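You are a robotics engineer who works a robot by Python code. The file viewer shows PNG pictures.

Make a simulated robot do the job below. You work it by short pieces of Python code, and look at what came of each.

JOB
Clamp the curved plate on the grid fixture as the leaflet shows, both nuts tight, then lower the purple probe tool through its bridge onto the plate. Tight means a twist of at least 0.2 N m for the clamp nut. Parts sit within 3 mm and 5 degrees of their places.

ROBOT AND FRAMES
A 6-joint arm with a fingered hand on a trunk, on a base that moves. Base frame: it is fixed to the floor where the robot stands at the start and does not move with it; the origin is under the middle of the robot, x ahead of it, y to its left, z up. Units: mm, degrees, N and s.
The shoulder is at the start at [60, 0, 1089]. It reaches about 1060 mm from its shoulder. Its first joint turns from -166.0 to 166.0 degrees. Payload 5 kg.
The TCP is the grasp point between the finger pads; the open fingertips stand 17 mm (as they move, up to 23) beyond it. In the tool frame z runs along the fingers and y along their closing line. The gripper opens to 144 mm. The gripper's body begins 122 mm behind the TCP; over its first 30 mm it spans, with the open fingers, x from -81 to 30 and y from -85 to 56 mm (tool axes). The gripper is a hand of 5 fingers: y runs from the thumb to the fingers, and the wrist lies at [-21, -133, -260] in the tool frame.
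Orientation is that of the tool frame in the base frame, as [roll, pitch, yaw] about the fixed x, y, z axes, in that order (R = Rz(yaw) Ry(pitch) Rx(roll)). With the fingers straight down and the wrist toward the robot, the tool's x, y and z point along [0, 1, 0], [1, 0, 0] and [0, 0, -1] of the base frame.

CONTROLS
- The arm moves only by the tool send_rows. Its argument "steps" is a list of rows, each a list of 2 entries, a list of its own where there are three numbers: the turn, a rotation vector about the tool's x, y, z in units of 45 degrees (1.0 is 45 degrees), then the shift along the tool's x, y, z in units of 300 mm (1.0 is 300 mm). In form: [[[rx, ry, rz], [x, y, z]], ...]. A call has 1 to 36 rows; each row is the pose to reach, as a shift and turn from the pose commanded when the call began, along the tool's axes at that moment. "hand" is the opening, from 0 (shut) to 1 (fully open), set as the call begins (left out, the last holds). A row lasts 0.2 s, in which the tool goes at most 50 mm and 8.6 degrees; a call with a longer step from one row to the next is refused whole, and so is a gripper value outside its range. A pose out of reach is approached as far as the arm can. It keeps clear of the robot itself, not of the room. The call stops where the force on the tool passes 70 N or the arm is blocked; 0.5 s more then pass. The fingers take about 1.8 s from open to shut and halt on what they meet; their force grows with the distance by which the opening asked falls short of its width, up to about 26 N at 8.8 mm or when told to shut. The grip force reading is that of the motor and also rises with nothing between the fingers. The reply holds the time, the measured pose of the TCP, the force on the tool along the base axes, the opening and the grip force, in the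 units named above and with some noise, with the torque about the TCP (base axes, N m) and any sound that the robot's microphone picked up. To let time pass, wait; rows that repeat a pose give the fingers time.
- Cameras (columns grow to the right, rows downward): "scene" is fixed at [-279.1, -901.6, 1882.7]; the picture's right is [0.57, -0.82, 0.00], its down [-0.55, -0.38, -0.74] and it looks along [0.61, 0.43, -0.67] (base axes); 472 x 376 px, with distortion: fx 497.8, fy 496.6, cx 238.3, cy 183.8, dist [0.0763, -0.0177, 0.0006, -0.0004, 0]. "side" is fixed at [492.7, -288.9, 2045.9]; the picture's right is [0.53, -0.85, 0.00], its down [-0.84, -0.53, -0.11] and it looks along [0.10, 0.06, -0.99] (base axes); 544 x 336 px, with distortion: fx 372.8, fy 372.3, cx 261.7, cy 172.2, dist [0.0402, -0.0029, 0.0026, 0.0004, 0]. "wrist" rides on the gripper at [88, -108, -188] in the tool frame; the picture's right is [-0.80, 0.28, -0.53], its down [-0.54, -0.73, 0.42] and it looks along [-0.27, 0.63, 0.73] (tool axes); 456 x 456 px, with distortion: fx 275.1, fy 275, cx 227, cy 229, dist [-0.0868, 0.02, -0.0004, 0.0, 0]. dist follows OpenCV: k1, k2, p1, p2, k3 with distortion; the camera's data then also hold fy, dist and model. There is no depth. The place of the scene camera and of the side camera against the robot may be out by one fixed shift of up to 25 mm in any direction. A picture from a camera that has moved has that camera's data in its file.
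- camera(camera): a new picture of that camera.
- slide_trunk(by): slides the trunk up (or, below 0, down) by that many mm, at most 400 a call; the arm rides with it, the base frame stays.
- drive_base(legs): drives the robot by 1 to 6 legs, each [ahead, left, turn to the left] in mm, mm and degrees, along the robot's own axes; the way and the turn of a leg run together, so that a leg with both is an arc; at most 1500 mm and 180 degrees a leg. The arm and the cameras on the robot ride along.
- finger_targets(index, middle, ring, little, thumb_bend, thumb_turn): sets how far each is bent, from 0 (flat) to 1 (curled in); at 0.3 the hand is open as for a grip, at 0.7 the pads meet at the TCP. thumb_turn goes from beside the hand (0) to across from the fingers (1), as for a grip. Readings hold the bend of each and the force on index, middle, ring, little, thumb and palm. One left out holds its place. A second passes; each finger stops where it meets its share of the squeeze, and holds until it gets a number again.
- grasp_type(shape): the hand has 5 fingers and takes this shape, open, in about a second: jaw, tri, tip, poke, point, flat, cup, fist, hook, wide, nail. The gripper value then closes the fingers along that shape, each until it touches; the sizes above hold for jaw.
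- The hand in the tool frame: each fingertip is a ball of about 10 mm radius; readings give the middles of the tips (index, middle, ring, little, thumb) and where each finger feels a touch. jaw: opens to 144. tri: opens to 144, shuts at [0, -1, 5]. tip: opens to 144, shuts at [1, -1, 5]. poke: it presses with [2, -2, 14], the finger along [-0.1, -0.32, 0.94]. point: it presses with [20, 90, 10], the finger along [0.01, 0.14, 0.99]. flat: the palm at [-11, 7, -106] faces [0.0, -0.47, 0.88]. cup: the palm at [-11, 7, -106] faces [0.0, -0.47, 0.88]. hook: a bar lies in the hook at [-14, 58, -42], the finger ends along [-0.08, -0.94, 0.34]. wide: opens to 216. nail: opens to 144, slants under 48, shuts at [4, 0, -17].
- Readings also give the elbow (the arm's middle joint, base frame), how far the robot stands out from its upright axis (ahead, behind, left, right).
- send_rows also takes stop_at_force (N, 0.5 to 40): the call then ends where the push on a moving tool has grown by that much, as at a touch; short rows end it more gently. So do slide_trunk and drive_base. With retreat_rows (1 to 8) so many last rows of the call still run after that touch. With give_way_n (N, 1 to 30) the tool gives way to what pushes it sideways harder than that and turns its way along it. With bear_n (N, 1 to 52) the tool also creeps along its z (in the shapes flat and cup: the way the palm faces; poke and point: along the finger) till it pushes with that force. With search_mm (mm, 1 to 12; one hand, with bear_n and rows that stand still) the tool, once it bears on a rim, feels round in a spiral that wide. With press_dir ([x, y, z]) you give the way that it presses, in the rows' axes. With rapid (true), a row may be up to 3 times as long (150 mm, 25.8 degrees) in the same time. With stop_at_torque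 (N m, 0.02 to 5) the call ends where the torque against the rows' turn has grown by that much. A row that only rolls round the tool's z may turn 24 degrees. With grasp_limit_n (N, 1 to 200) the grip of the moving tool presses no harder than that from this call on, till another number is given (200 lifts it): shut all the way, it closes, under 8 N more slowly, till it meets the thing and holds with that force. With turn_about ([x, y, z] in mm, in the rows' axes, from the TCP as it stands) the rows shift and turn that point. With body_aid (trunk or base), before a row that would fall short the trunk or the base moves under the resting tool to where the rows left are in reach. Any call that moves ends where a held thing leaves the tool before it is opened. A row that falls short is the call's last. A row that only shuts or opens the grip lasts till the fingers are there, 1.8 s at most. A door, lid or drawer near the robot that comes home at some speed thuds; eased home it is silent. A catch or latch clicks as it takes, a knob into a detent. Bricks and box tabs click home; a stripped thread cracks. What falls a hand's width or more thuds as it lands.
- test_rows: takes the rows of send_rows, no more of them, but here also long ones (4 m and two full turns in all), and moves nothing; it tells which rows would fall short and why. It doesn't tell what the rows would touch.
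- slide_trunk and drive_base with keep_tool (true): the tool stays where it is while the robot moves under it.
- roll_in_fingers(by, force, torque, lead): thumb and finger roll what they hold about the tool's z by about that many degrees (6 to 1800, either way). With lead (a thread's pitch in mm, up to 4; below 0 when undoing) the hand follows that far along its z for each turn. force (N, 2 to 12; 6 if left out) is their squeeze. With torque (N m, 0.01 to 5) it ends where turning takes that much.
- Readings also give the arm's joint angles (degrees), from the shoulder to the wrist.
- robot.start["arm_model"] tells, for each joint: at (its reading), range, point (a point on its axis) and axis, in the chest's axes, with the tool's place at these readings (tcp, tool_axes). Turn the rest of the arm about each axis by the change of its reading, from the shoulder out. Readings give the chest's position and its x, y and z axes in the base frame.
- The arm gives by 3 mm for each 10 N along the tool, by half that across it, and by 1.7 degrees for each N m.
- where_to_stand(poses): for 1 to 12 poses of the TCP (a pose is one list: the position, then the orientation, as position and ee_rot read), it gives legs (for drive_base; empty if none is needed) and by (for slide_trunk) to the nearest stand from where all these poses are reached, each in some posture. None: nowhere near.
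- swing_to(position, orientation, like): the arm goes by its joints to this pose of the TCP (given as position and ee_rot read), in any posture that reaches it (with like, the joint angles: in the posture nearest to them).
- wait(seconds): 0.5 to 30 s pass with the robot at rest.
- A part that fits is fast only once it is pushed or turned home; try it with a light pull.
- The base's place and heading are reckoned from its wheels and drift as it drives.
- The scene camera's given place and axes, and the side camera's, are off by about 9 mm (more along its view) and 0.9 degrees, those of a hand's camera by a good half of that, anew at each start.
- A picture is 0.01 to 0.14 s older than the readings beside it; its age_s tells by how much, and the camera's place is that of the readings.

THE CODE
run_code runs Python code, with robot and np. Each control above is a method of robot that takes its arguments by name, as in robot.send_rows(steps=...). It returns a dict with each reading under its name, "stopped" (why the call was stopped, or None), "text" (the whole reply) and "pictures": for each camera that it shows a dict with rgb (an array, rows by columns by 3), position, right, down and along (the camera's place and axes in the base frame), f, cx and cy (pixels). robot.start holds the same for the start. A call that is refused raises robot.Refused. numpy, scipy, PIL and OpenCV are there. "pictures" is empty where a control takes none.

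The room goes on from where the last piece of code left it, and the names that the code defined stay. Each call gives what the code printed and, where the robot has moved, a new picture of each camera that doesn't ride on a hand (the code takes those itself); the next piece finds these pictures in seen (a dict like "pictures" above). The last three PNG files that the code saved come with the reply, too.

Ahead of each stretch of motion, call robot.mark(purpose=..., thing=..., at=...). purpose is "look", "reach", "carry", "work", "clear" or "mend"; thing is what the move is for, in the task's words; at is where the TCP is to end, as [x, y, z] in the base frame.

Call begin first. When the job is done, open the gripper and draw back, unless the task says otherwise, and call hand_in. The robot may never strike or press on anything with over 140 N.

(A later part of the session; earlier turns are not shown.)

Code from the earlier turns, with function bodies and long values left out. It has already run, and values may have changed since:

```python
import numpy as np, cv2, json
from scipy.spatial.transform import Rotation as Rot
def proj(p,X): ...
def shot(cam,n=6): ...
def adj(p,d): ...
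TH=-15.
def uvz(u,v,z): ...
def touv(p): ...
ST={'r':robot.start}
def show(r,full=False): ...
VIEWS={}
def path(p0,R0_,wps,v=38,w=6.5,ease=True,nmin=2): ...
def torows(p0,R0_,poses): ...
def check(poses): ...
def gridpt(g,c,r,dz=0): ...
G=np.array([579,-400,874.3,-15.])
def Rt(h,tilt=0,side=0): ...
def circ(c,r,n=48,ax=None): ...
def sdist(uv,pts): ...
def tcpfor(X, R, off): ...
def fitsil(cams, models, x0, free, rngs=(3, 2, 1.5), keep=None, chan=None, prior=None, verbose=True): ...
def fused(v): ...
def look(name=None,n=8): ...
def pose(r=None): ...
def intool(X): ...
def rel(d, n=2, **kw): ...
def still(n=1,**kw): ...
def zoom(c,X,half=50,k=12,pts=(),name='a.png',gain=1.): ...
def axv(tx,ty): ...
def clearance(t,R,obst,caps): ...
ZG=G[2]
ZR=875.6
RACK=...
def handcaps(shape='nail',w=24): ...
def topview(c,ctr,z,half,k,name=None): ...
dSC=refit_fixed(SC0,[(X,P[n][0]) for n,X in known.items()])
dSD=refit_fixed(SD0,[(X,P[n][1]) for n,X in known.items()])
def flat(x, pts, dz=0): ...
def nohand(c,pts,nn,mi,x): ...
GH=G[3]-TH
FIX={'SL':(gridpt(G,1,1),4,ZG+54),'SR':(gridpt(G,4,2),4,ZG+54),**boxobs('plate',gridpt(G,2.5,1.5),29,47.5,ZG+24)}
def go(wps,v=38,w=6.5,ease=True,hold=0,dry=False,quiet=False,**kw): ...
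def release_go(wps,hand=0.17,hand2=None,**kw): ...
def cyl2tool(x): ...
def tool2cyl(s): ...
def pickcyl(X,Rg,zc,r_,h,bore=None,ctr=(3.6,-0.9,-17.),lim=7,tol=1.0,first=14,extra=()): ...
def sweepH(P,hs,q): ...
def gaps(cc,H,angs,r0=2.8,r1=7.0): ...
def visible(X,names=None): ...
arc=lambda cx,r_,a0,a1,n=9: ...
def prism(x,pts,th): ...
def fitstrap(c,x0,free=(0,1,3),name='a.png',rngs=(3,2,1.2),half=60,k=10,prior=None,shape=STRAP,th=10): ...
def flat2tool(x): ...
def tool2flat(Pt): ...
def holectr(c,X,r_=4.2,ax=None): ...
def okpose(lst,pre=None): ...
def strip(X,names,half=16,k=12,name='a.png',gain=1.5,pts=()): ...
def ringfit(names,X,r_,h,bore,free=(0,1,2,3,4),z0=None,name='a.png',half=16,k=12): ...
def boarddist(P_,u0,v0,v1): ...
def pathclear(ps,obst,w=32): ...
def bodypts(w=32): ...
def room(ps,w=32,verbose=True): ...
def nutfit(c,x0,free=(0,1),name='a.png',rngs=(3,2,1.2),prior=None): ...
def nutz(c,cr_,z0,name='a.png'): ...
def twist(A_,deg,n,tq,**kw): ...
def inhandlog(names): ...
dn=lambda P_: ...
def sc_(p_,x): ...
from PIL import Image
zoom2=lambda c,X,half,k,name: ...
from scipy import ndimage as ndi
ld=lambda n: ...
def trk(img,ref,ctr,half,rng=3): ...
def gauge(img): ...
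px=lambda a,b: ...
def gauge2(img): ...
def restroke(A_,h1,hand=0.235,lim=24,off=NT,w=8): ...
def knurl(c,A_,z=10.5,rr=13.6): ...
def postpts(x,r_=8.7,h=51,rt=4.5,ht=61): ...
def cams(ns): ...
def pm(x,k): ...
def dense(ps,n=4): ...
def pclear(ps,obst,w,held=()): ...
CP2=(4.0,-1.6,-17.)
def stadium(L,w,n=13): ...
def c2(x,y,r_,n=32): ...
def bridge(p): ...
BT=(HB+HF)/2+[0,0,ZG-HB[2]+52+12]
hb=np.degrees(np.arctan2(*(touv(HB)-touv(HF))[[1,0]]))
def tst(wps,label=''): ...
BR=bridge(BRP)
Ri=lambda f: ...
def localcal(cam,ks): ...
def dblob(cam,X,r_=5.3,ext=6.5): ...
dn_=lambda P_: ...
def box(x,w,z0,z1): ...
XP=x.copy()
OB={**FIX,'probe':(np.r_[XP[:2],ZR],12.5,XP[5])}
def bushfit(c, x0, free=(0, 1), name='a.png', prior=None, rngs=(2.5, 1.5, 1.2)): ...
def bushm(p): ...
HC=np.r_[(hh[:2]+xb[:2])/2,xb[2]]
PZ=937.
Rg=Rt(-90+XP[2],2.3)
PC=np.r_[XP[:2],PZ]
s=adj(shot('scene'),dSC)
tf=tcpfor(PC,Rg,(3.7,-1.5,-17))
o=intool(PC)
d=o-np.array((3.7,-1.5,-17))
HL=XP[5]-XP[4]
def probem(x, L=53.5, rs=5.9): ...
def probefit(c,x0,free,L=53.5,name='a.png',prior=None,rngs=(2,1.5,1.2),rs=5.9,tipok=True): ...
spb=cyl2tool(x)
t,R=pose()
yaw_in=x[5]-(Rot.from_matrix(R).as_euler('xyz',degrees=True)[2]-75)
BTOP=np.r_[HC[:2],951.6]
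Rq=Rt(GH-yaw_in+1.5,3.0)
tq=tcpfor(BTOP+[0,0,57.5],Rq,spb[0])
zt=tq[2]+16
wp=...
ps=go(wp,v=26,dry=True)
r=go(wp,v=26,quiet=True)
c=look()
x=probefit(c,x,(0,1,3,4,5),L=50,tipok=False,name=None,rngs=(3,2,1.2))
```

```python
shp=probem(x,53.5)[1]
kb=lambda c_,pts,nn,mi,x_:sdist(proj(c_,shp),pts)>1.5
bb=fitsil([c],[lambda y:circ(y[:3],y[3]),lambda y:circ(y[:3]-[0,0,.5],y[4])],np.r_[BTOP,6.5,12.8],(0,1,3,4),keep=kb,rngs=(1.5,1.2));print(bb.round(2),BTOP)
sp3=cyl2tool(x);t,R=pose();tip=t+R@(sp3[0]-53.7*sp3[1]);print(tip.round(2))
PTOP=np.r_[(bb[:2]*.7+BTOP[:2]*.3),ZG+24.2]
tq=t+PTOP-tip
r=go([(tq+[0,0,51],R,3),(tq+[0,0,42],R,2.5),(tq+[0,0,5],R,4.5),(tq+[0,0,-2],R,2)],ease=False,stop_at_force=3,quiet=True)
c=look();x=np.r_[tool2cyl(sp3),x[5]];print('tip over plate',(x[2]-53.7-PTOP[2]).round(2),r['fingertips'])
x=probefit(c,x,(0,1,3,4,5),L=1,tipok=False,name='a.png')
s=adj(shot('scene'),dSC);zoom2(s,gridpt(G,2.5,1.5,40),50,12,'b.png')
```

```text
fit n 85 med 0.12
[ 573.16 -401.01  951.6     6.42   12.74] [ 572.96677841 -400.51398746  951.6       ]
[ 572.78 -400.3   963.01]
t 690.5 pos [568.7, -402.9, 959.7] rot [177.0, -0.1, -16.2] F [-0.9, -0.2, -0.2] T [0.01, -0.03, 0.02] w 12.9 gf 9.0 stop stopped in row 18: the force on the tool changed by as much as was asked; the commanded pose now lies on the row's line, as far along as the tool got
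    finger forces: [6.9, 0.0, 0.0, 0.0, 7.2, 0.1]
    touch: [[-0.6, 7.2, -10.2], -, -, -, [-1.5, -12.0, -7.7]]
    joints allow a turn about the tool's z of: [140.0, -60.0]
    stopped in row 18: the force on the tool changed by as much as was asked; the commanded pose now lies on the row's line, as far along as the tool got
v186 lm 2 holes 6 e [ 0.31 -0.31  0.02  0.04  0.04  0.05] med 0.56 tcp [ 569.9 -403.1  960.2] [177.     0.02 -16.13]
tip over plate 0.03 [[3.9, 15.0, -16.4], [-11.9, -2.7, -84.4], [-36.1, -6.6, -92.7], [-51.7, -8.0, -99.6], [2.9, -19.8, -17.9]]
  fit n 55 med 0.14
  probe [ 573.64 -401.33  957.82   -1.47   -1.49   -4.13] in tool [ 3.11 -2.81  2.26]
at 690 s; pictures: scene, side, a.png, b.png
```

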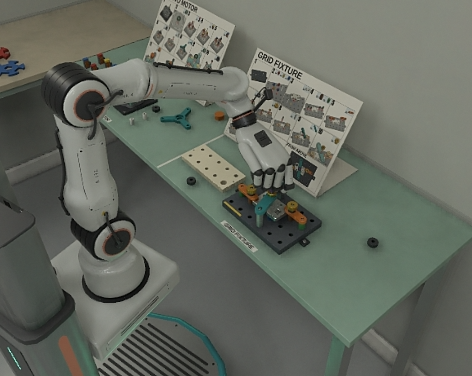

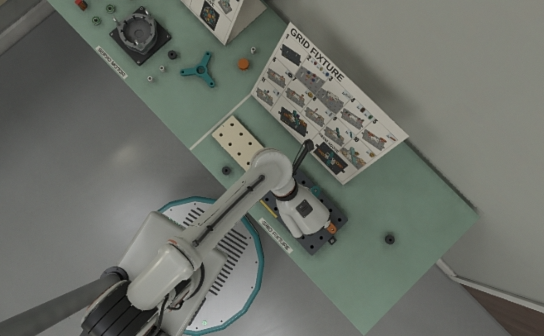

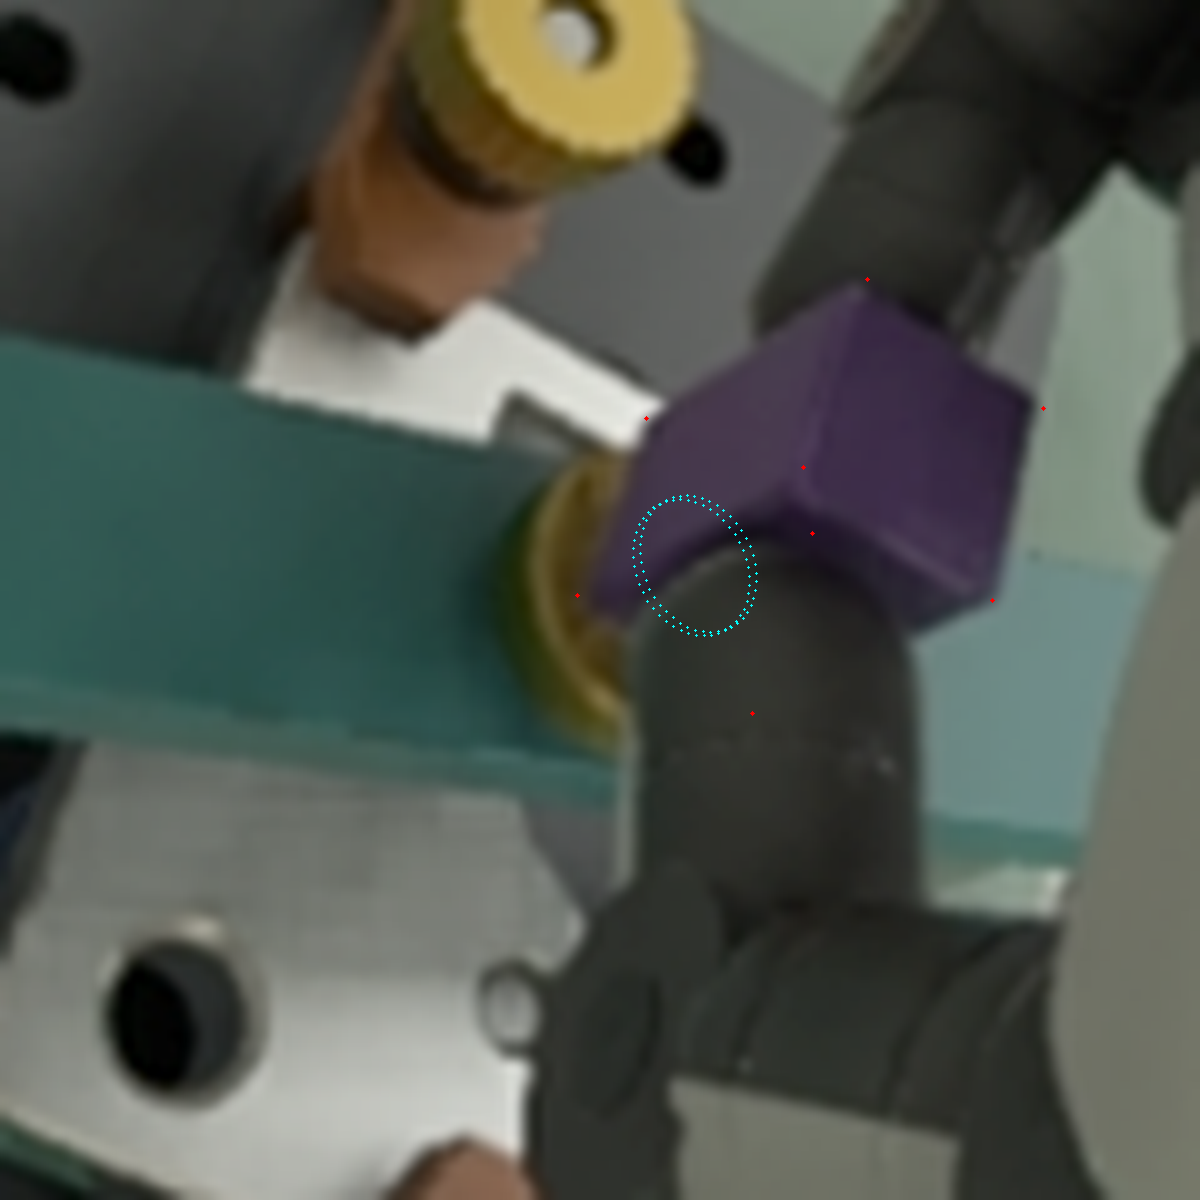

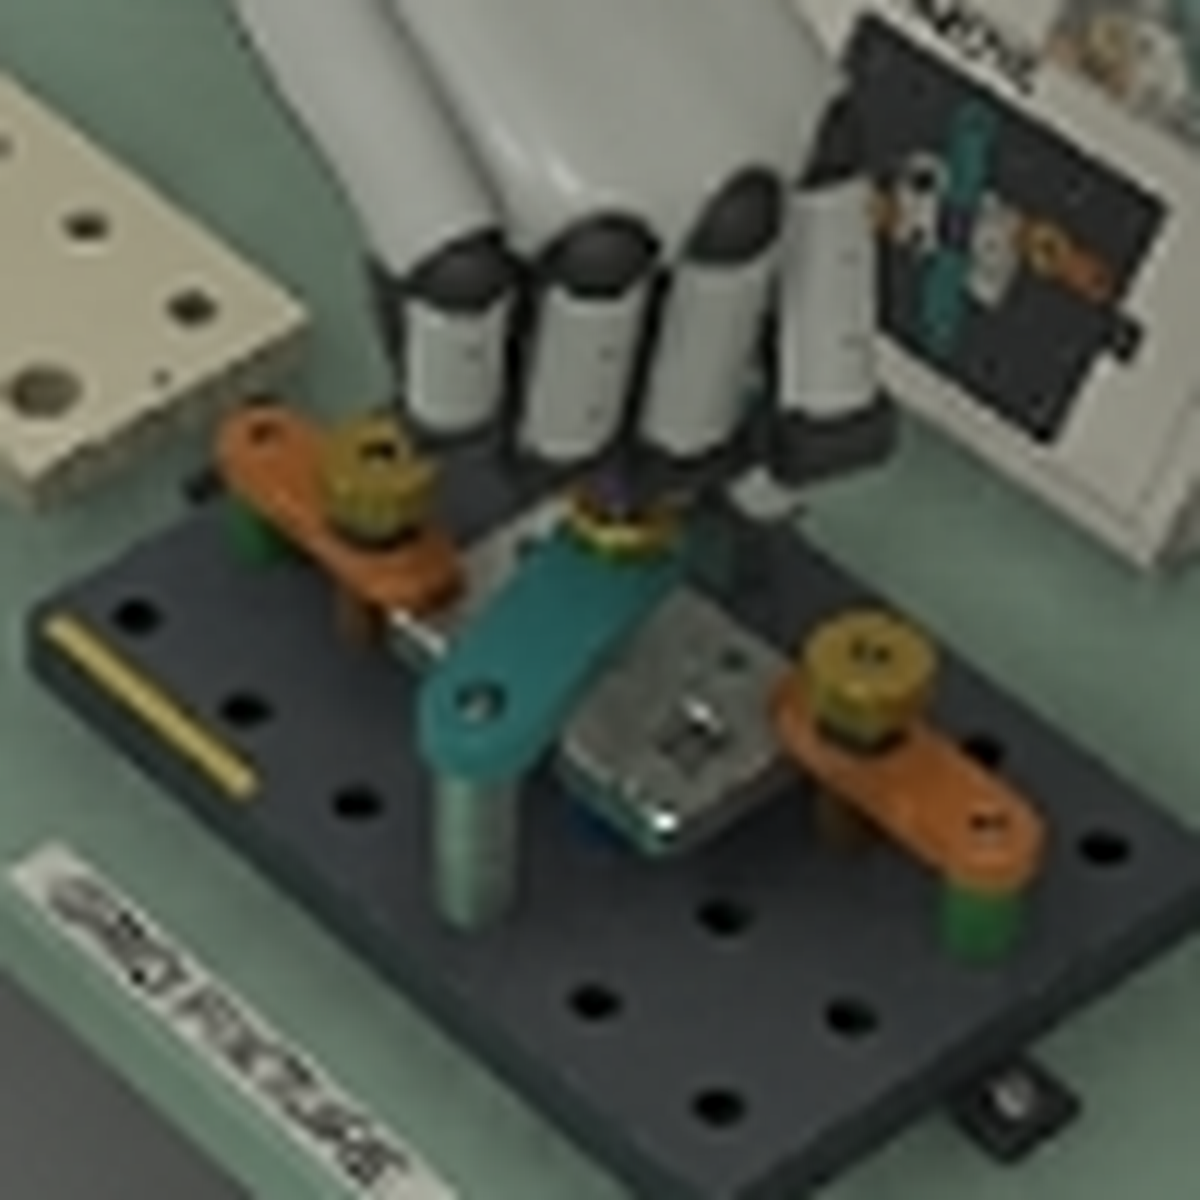

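```python
t,R=pose();a=touv(t)
Re=Rt(-92,3);te=uvz(a[0]-45,a[1]+95,t[2]+100)
wp=[(t+[0,0,34],R,18),(uvz(a[0]-8,a[1]+18,t[2]+72),R),(te,Re)]
FIX['probe']=(np.r_[HC[:2],0],13,989)
ps=go(wp,v=30,dry=True);pathclear(dense(ps)[8:],FIX,40);room(ps,40)
robot.mark(purpose='clear',thing='purple probe tool',at=list(map(float,te)))
p0,R0_=pose()
r=still(1,hand=0.29)
r=show(robot.send_rows(steps=torows(p0,R0_,ps)))
c=look(n=12)
Image.fromarray(c['rgb']).resize((1824,1824),Image.LANCZOS).save('a.png')
s=adj(shot('scene',12),dSC);zoom2(s,gridpt(G,2.5,1.5,40),50,12,'b.png')
sd=adj(shot('side',12),dSD);topview(sd,(656.8,-239.2),ZG+35,150,4,'c.png');
```

```text
rows 8 ikerr 0.0 maxdq 6 minJ2 -11.0 minJ6 87.0 maxJ4 119.0 qend [ -3. -11.   0. 113. -75. 114.  75.]
[('probe', 8.7), ('bush', 39.7), ('br5', 46.5), ('br6', 46.8)]
leaf1 155.0 row 0 -3.0 leaf2 442.0 row 7 -3.0 wall 291.1 -3.0
t 692.0 pos [568.7, -403.0, 959.4] rot [177.0, -0.1, -16.2] F [1.1, 0.2, 0.1] T [0.01, -0.02, 0.04] w 41.2 gf 0.0 stop None
    mean force: [0.04, -0.03, 0.63]
    finger forces: [0.0, 0.1, 0.0, 0.0, 0.1, 0.0]
    joints allow a turn about the tool's z of: [140.0, -60.0]
t 694.3 pos [550.7, -298.8, 1061.6] rot [177.0, 0.1, -17.2] F [0.4, 0.2, 0.5] T [0.01, 0.03, -0.03] w 41.5 gf 0.1 stop None
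    finger forces: [0.0, 0.0, 0.1, 0.1, 0.0, 0.1]
    joints allow a turn about the tool's z of: [140.0, -50.0]
v187 lm 6 holes 9 e [ 0.25 -0.51 -0.06 -0.01 -0.01  0.03] med 0.35 tcp [ 550.8 -299.4 1061.5] [177.     0.1  -17.19]
at 694 s; pictures: scene, side, a.png, b.png, c.png
```

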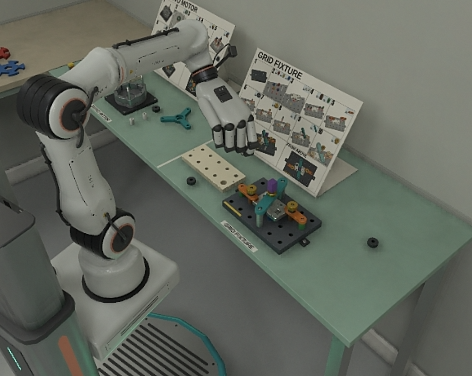

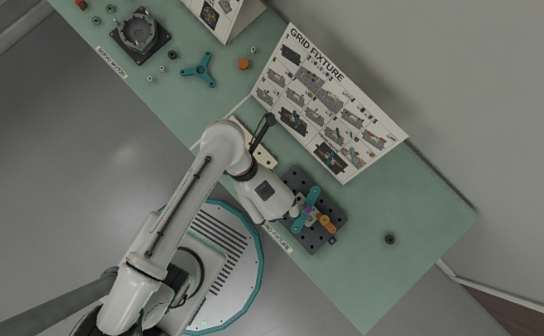

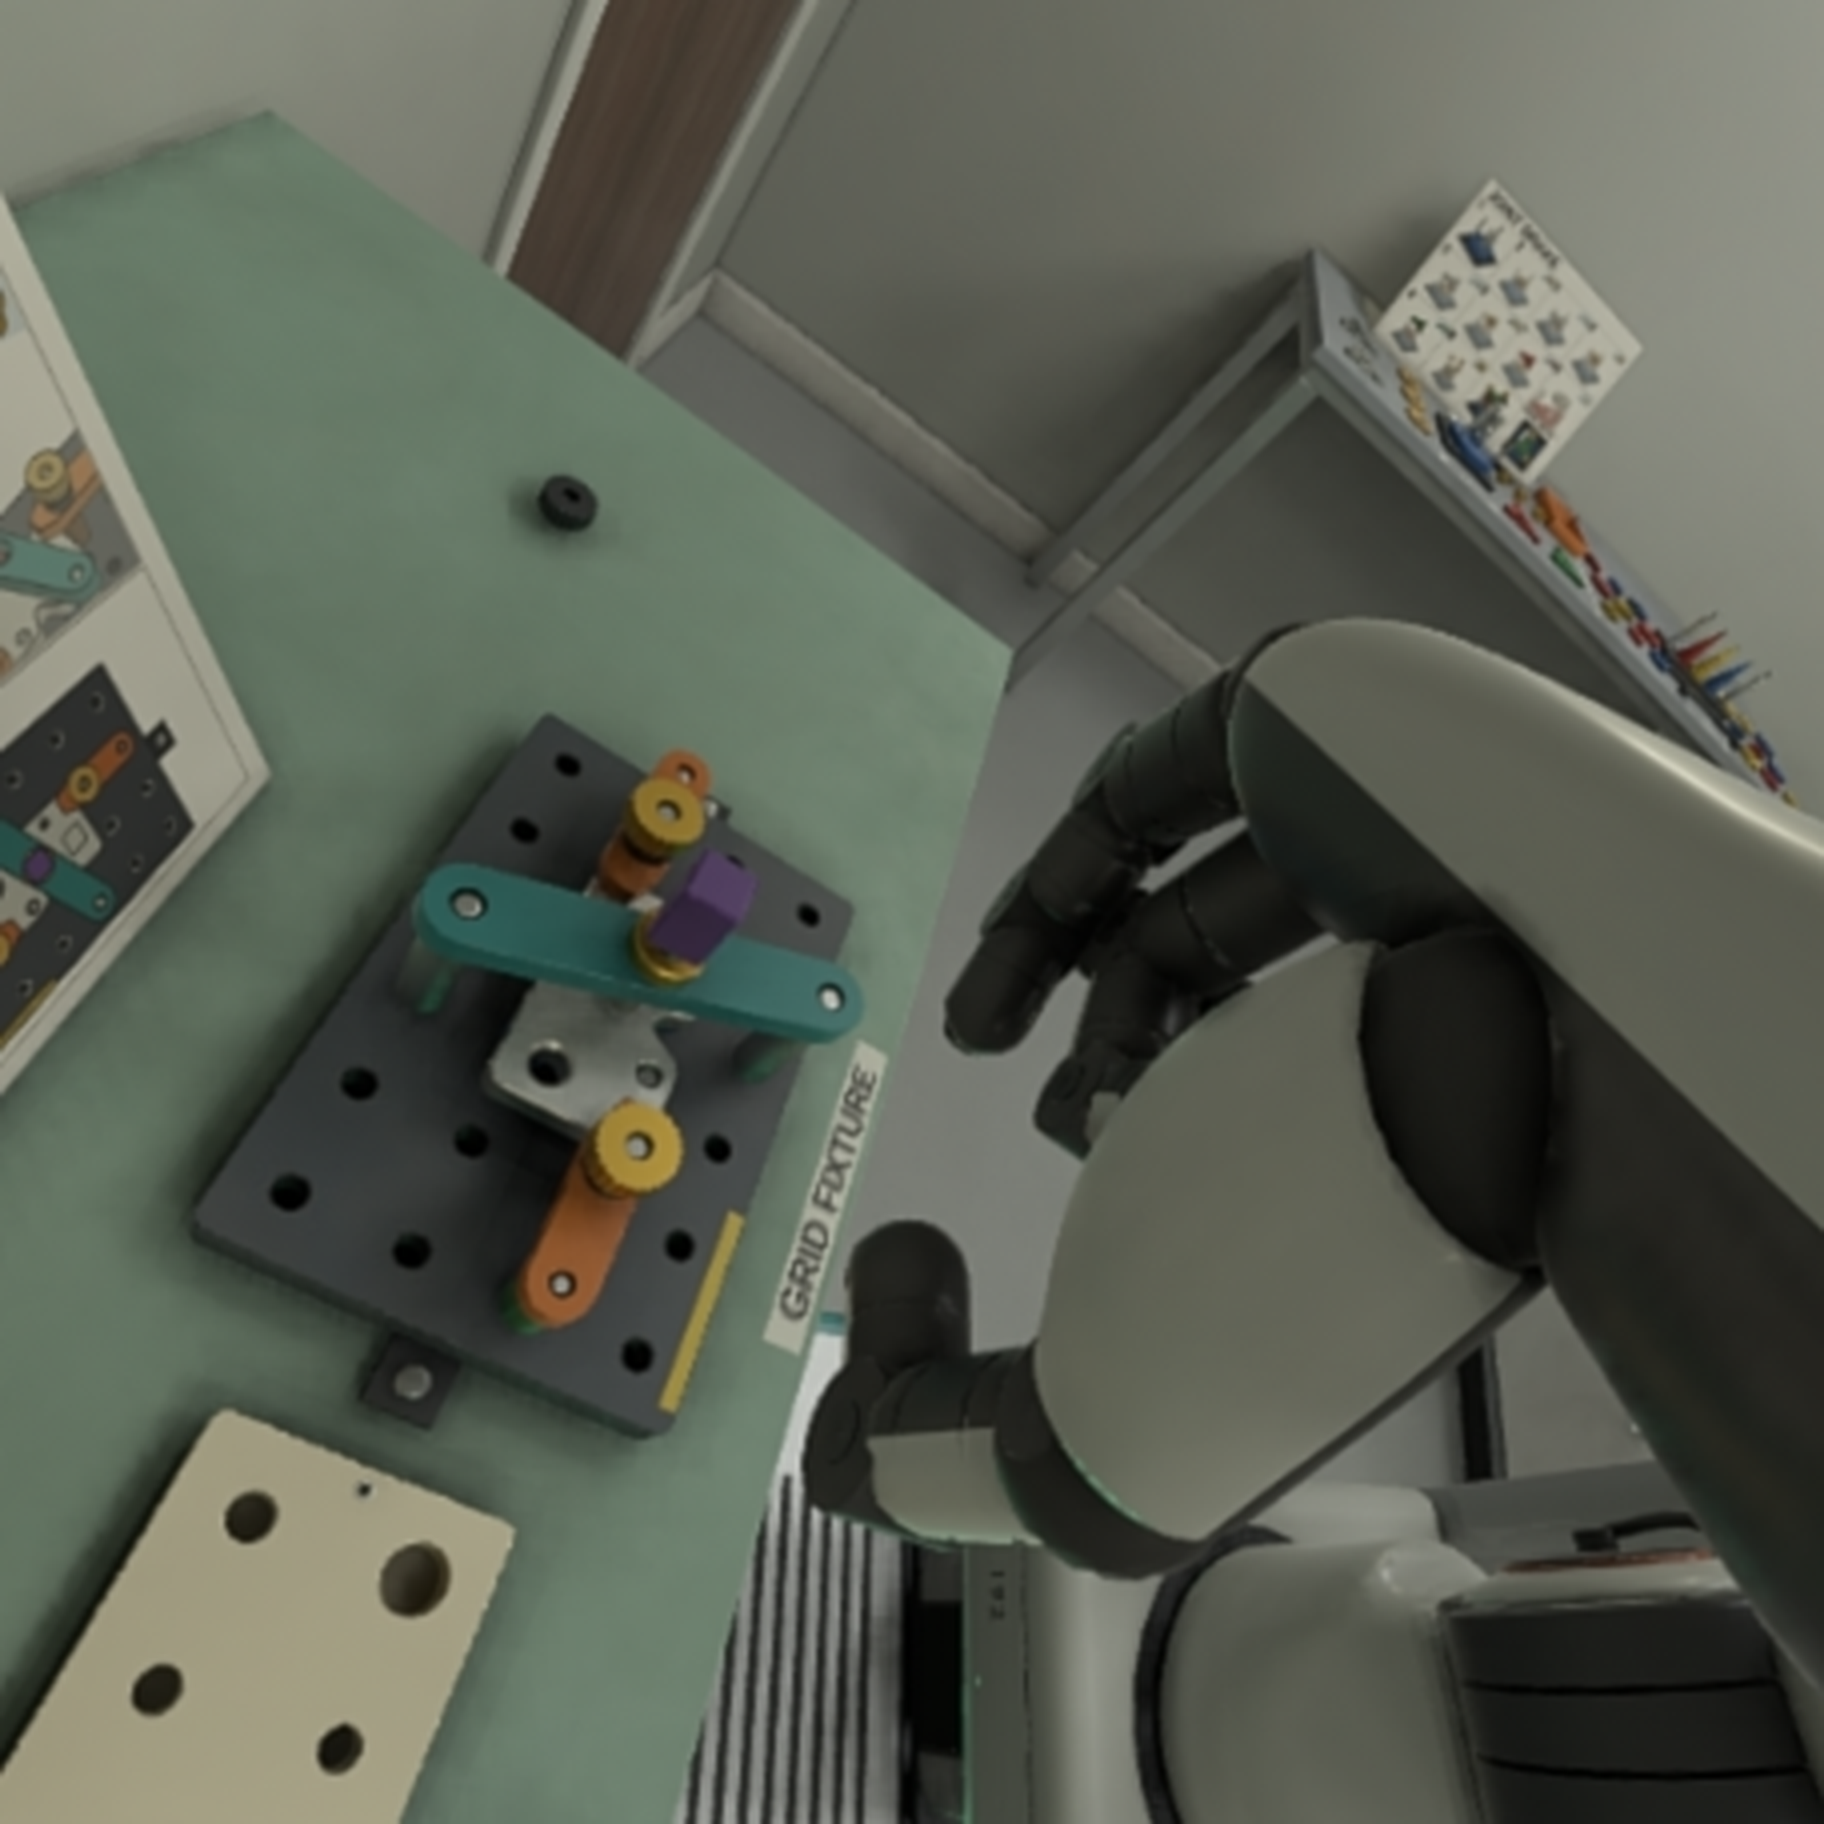

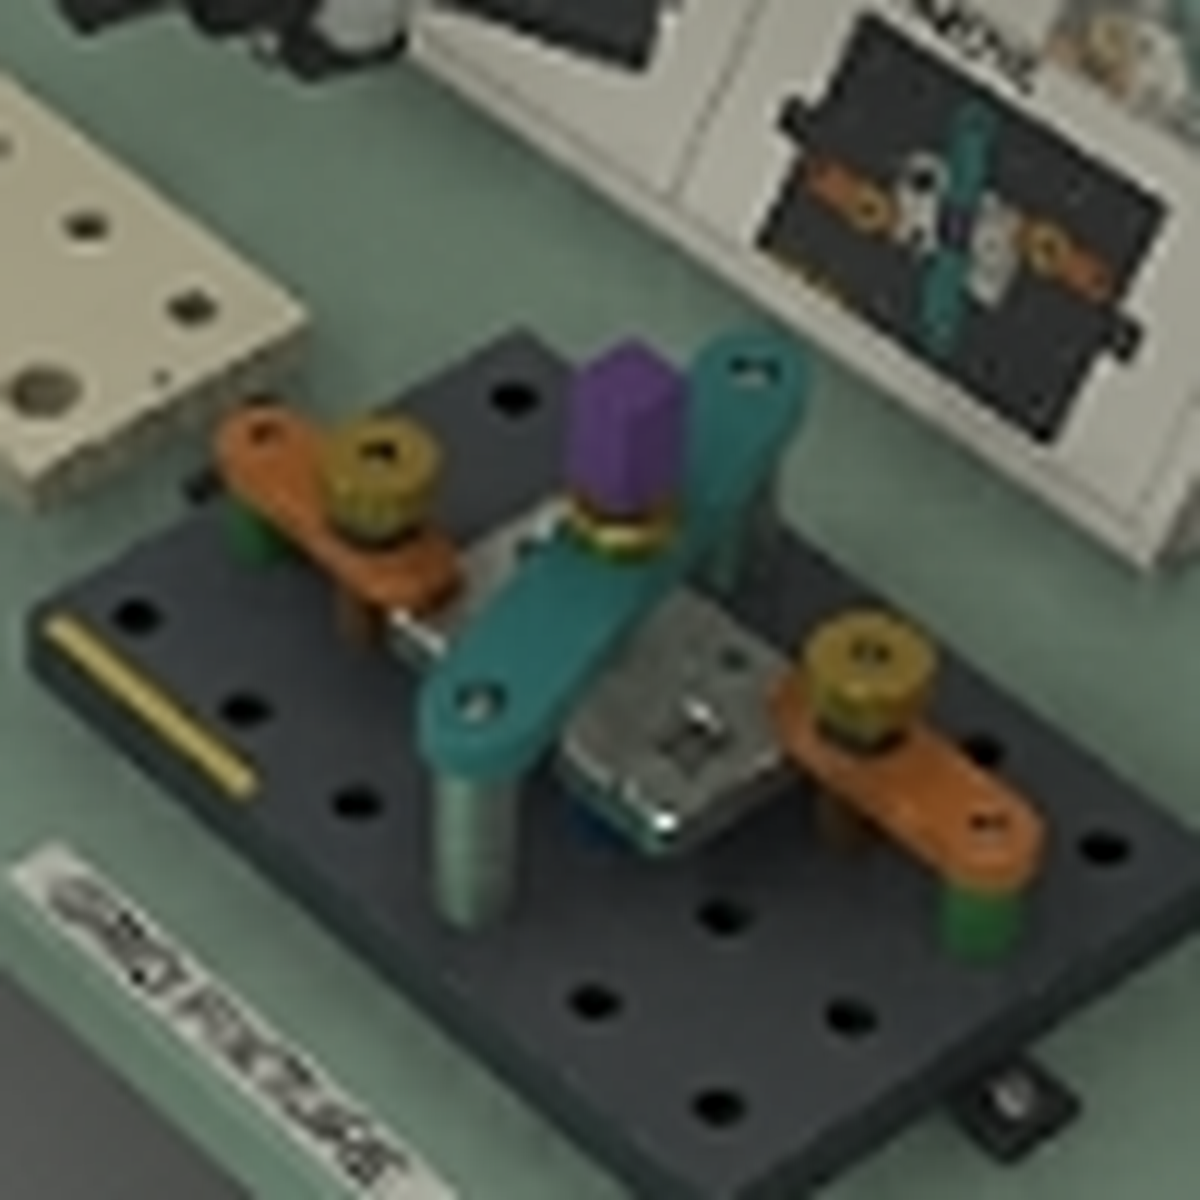

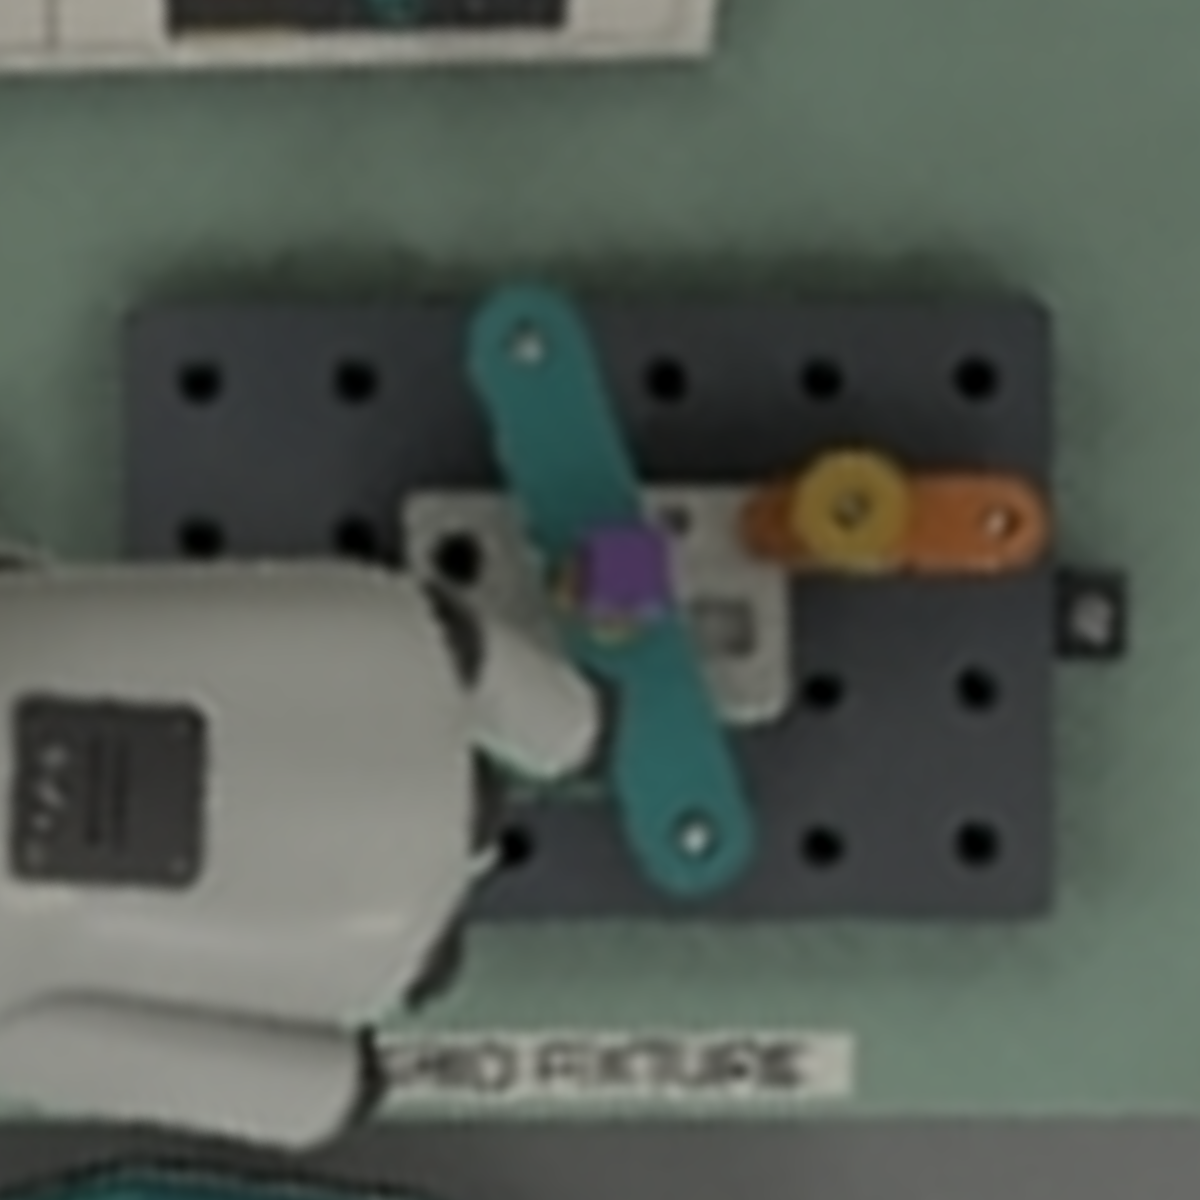

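```python
s2=localcal(s,[(0,0),(1,0),(2,0),(4,0),(5,0),(4,1),(5,1),(5,3)])
x=fitsil([c,s2],[lambda x:probem(x)[0]],np.r_[HC[:2],957.8,0,0,0],(0,1,2,5),rngs=(2,1.5,1.2));print('probe head underside',x.round(2),'tip over plate',(x[2]-53.7-ZG-24.2).round(2))
x1=fitsil([c],[lambda x:probem(x)[0]],np.r_[bb[:2],957.8,0,0,0],(2,5),rngs=(2,1.5,1.2));print(x1.round(2))
xb2=fitsil([c],[lambda x:prism(x,BR[0],11.74),lambda x:flat(x,BR[1]),lambda x:flat(x,BR[2])],np.r_[BT,hb-90,0,0],(0,1,2,3,4),rngs=(2,1.5,1.2),prior={0:.5,1:.5});print('bridge',(xb2[:3]-BT).round(2),xb2[3:].round(2))
nutz(c,(1,1),40.5,None);nutz(c,(4,2),40.3,None)
gauge(s['rgb'].astype(float))
zoom(c,np.r_[HC[:2],925],45,14,[probem(x,53.7)[0],circ(np.r_[x[:2],ZG+24.2],5.9)],'a.png',1.4)
zoom(c,np.r_[HC[:2],925],45,14,[],'b.png',1.4)
im0=ld(0);im1=s['rgb'].astype(float)
Image.fromarray(np.concatenate([im0,im1],1).astype(np.uint8)).resize((1888,752),Image.LANCZOS).save('c.png')
```

```text
[[-0.14, -0.11], [-0.15, 0.07], [-0.15, -0.02], [-0.08, 0.09], [-0.14, 0.1], [-0.31, -0.07], [-0.16, 0.01], [-0.06, 0.04]]
  fit n 99 med 0.18
probe head underside [ 572.85 -401.29  958.9     0.      0.     -5.99] tip over plate 1.12
  fit n 67 med 0.23
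[ 573.16 -401.01  959.35    0.      0.     -5.3 ]
  fit n 273 med 0.16
bridge [0.61 0.15 0.52] [-70.56   0.77   0.  ]
  fit n 134 med 0.18
  nut [ 568.49 -337.9   920.88    0.      0.  ] in tool [ 28.47  24.17 142.  ]
nut bottom 41.0
  fit n 123 med 0.12
  nut [ 576.56 -464.14  920.53    0.      0.  ] in tool [ 73.49 142.2  148.45]
nut bottom 40.65
code shift [-0.06  0.21] 0.69 grid hole [-0.18  0.04]
Traceback (most recent call last):
  File "code232", line 9, in <module>
    im0=ld(0);im1=s['rgb'].astype(float)
  File "code172", line 3, in <lambda>
    ld=lambda n:np.array(Image.open('pics/%d_scene.png'%n).convert('RGB')).astype(float)
                         ~~~~~~~~~~^^^^^^^^^^^^^^^^^^^^^^^
FileNotFoundError: [Errno 2] No such file or directory: 'pics/0_scene.png'
at 694 s; pictures: a.png, b.png
```

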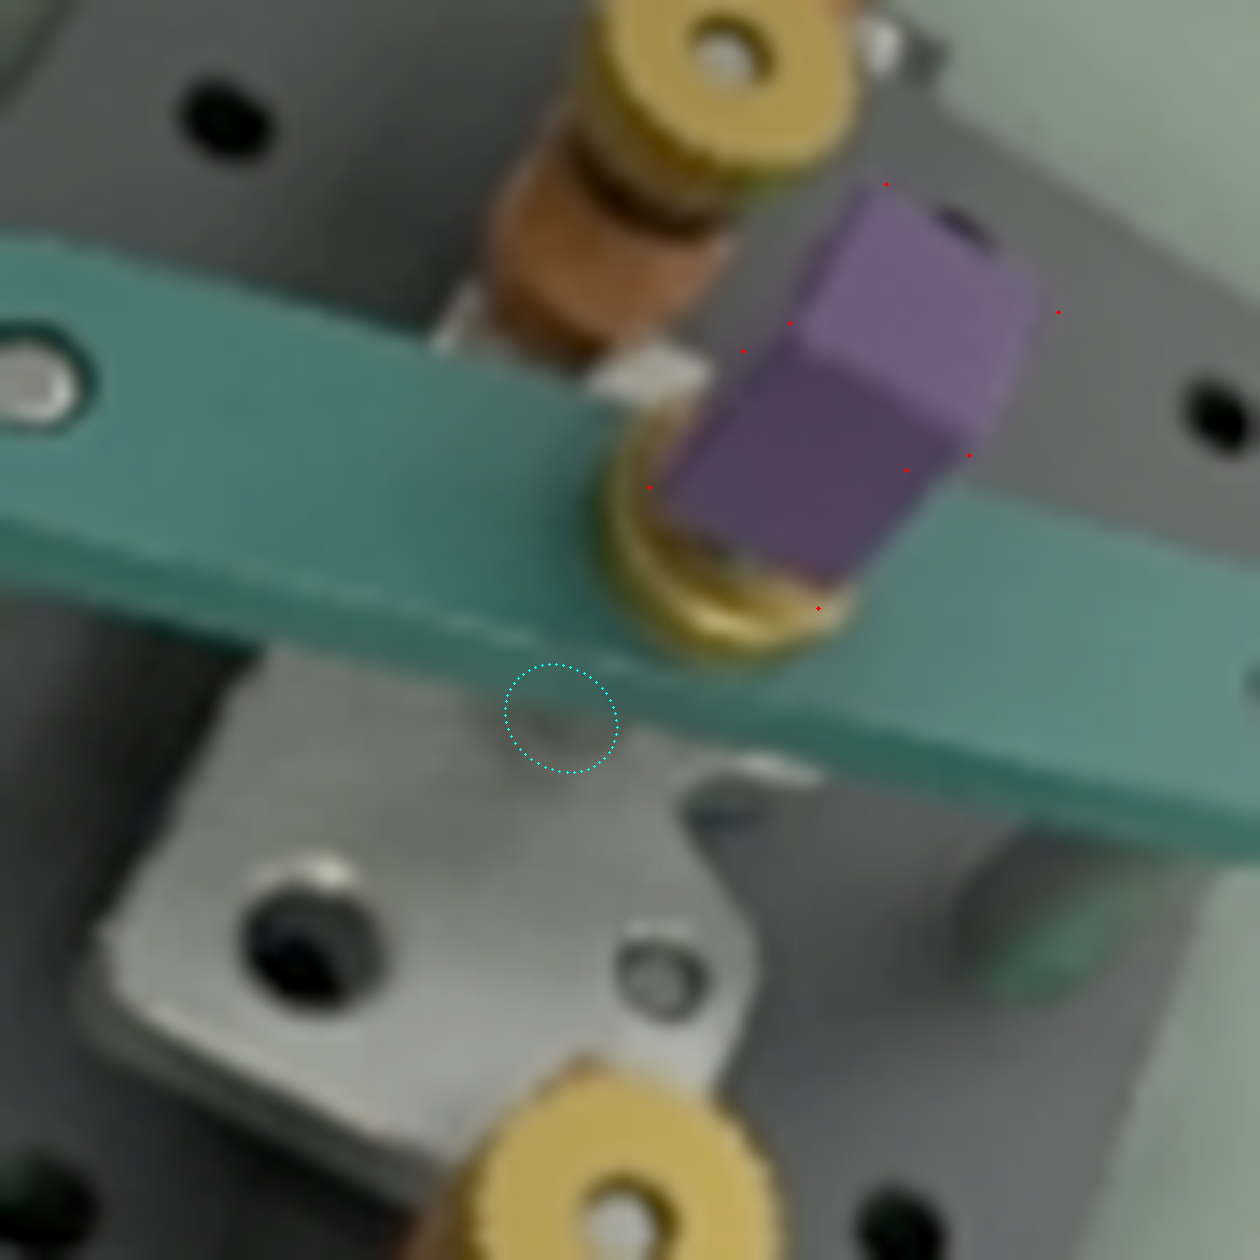

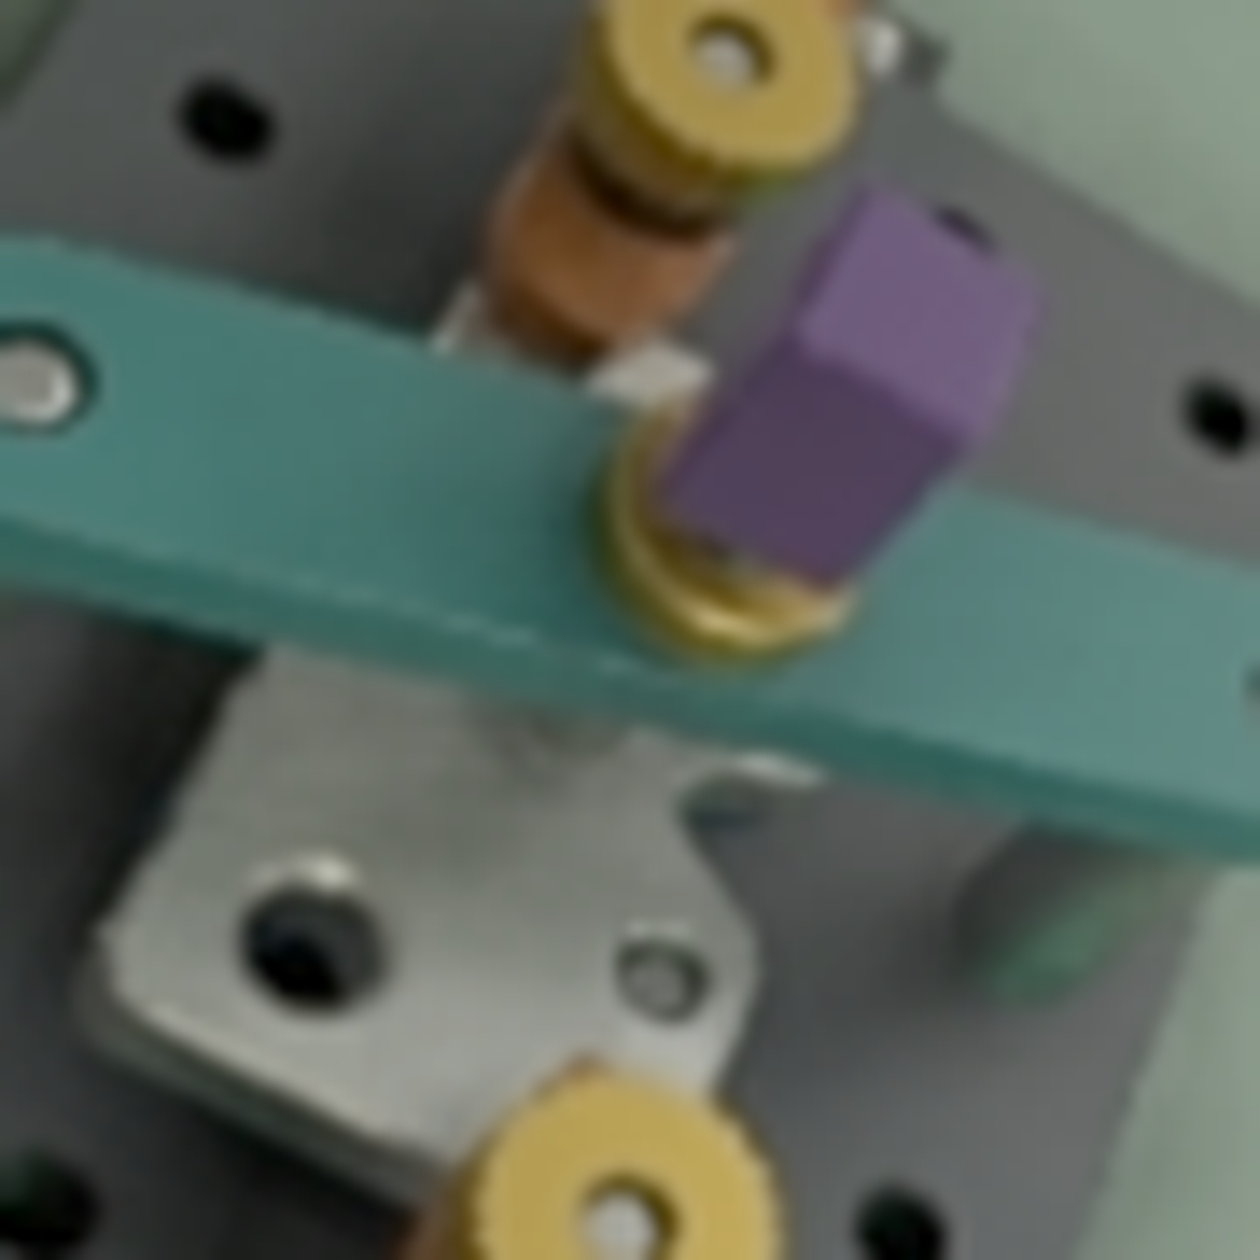

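```python
x1=fitsil([c],[lambda x:probem(x)[0],lambda x:probem(x)[0][4:]],np.r_[bb[:2],958.5,0,0,1],(0,1,5),rngs=(1.5,1.2,1.0));print('probe',x1.round(2),'grid yaw',GH)
x2=fitsil([c],[lambda x:probem(x)[0][4:]],np.r_[bb[:2],958.5,0,0,1],(0,1,5),rngs=(1.5,1.2,1.0));print('probe',x2.round(2))
zoom(c,np.r_[HC[:2],975],24,24,[dn_(probem(x1)[0][4:]),dn_(probem(x1)[0][:4])],'a.png',1.4)
def phase(cc,k,z):
    A_=gridpt(G,*k,z);y=fitsil([cc],[lambda y:circ(y[:3],13.6)],A_,(0,1),keep=nohand,rngs=(2,1.2),verbose=False)
    th=np.radians(np.arange(0,360,1.5));out=[]
    P_=lambda rr:proj(cc,y+np.c_[rr*np.cos(th),rr*np.sin(th),0*th])
    g=cc['rgb'].astype(float)[...,0];I=np.mean([ndi.map_coordinates(g,P_(rr).T[::-1],order=3) for rr in (13.2,13.6,14.)],0)
    I=I-ndi.uniform_filter1d(I,10,mode='wrap');ok=nohand(cc,P_(15.5),None,0,None);I=np.clip(I,-8,8)*ok
    F=np.array([np.sum(I*np.exp(-1j*n_*th)) for n_ in range(16,36)]);n_=16+np.abs(F).argmax();return n_,np.abs(F).max().round(),(np.degrees(-np.angle(F[24-16]))/24).round(1),np.abs(F[8]).round()
for n in ('v160','v165','v171','v172','v174','v180','v181','v183','v185','v186','v187'):
    cc=cams([n])[0];o=[]
    for k,z in (((1,1),56.4),((4,2),56.1)):
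        try:
            u_=proj(cc,gridpt(G,*k,z))[0];assert 20<u_[0]<436 and 20<u_[1]<436
            o.append((k,phase(cc,k,z)))
        except Exception as e: o.append((k,None))
    print(n,VIEWS[n]['r']['time_s'],o)
im0=np.array(Image.open('pics/000_scene.png').convert('RGB'));im1=s['rgb']
Image.fromarray(np.concatenate([im0,im1],1).astype(np.uint8)).resize((1888,752),Image.LANCZOS).save('c.png')
```

```text
fit n 123 med 0.25
probe [ 573.02 -401.99  958.5     0.      0.      2.35] grid yaw 0.2264600198793847
  fit n 51 med 0.14
probe [ 572.54 -401.92  958.5     0.      0.     -0.75]
v160 624.3 [((1, 1), (np.int64(24), np.float64(770.0), np.float64(5.2), np.float64(770.0))), ((4, 2), (np.int64(24), np.float64(489.0), np.float64(3.0), np.float64(489.0)))]
v165 638.7 [((1, 1), (np.int64(24), np.float64(202.0), np.float64(5.2), np.float64(202.0))), ((4, 2), None)]
v171 656.3 [((1, 1), (np.int64(24), np.float64(635.0), np.float64(5.6), np.float64(635.0))), ((4, 2), (np.int64(24), np.float64(211.0), np.float64(2.5), np.float64(211.0)))]
v172 658.3 [((1, 1), (np.int64(24), np.float64(499.0), np.float64(6.2), np.float64(499.0))), ((4, 2), (np.int64(24), np.float64(184.0), np.float64(3.4), np.float64(184.0)))]
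v174 664.2 [((1, 1), (np.int64(23), np.float64(8.0), np.float64(3.3), np.float64(4.0))), ((4, 2), (np.int64(17), np.float64(87.0), np.float64(0.2), np.float64(62.0)))]
v180 672.4 [((1, 1), (np.int64(24), np.float64(874.0), np.float64(5.4), np.float64(874.0))), ((4, 2), (np.int64(23), np.float64(133.0), np.float64(3.8), np.float64(122.0)))]
v181 675.2 [((1, 1), (np.int64(24), np.float64(581.0), np.float64(6.1), np.float64(581.0))), ((4, 2), (np.int64(24), np.float64(77.0), np.float64(3.6), np.float64(77.0)))]
v183 681.3 [((1, 1), (np.int64(16), np.float64(33.0), np.float64(-4.5), np.float64(25.0))), ((4, 2), (np.int64(23), np.float64(100.0), np.float64(2.8), np.float64(90.0)))]
v185 686.3 [((1, 1), (np.int64(24), np.float64(977.0), np.float64(5.2), np.float64(977.0))), ((4, 2), (np.int64(24), np.float64(405.0), np.float64(2.9), np.float64(405.0)))]
v186 690.5 [((1, 1), (np.int64(24), np.float64(848.0), np.float64(5.2), np.float64(848.0))), ((4, 2), (np.int64(24), np.float64(537.0), np.float64(3.0), np.float64(537.0)))]
v187 694.3 [((1, 1), (np.int64(24), np.float64(392.0), np.float64(5.3), np.float64(392.0))), ((4, 2), (np.int64(20), np.float64(107.0), np.float64(2.3), np.float64(94.0)))]
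at 694 s; pictures: a.png, c.png
```

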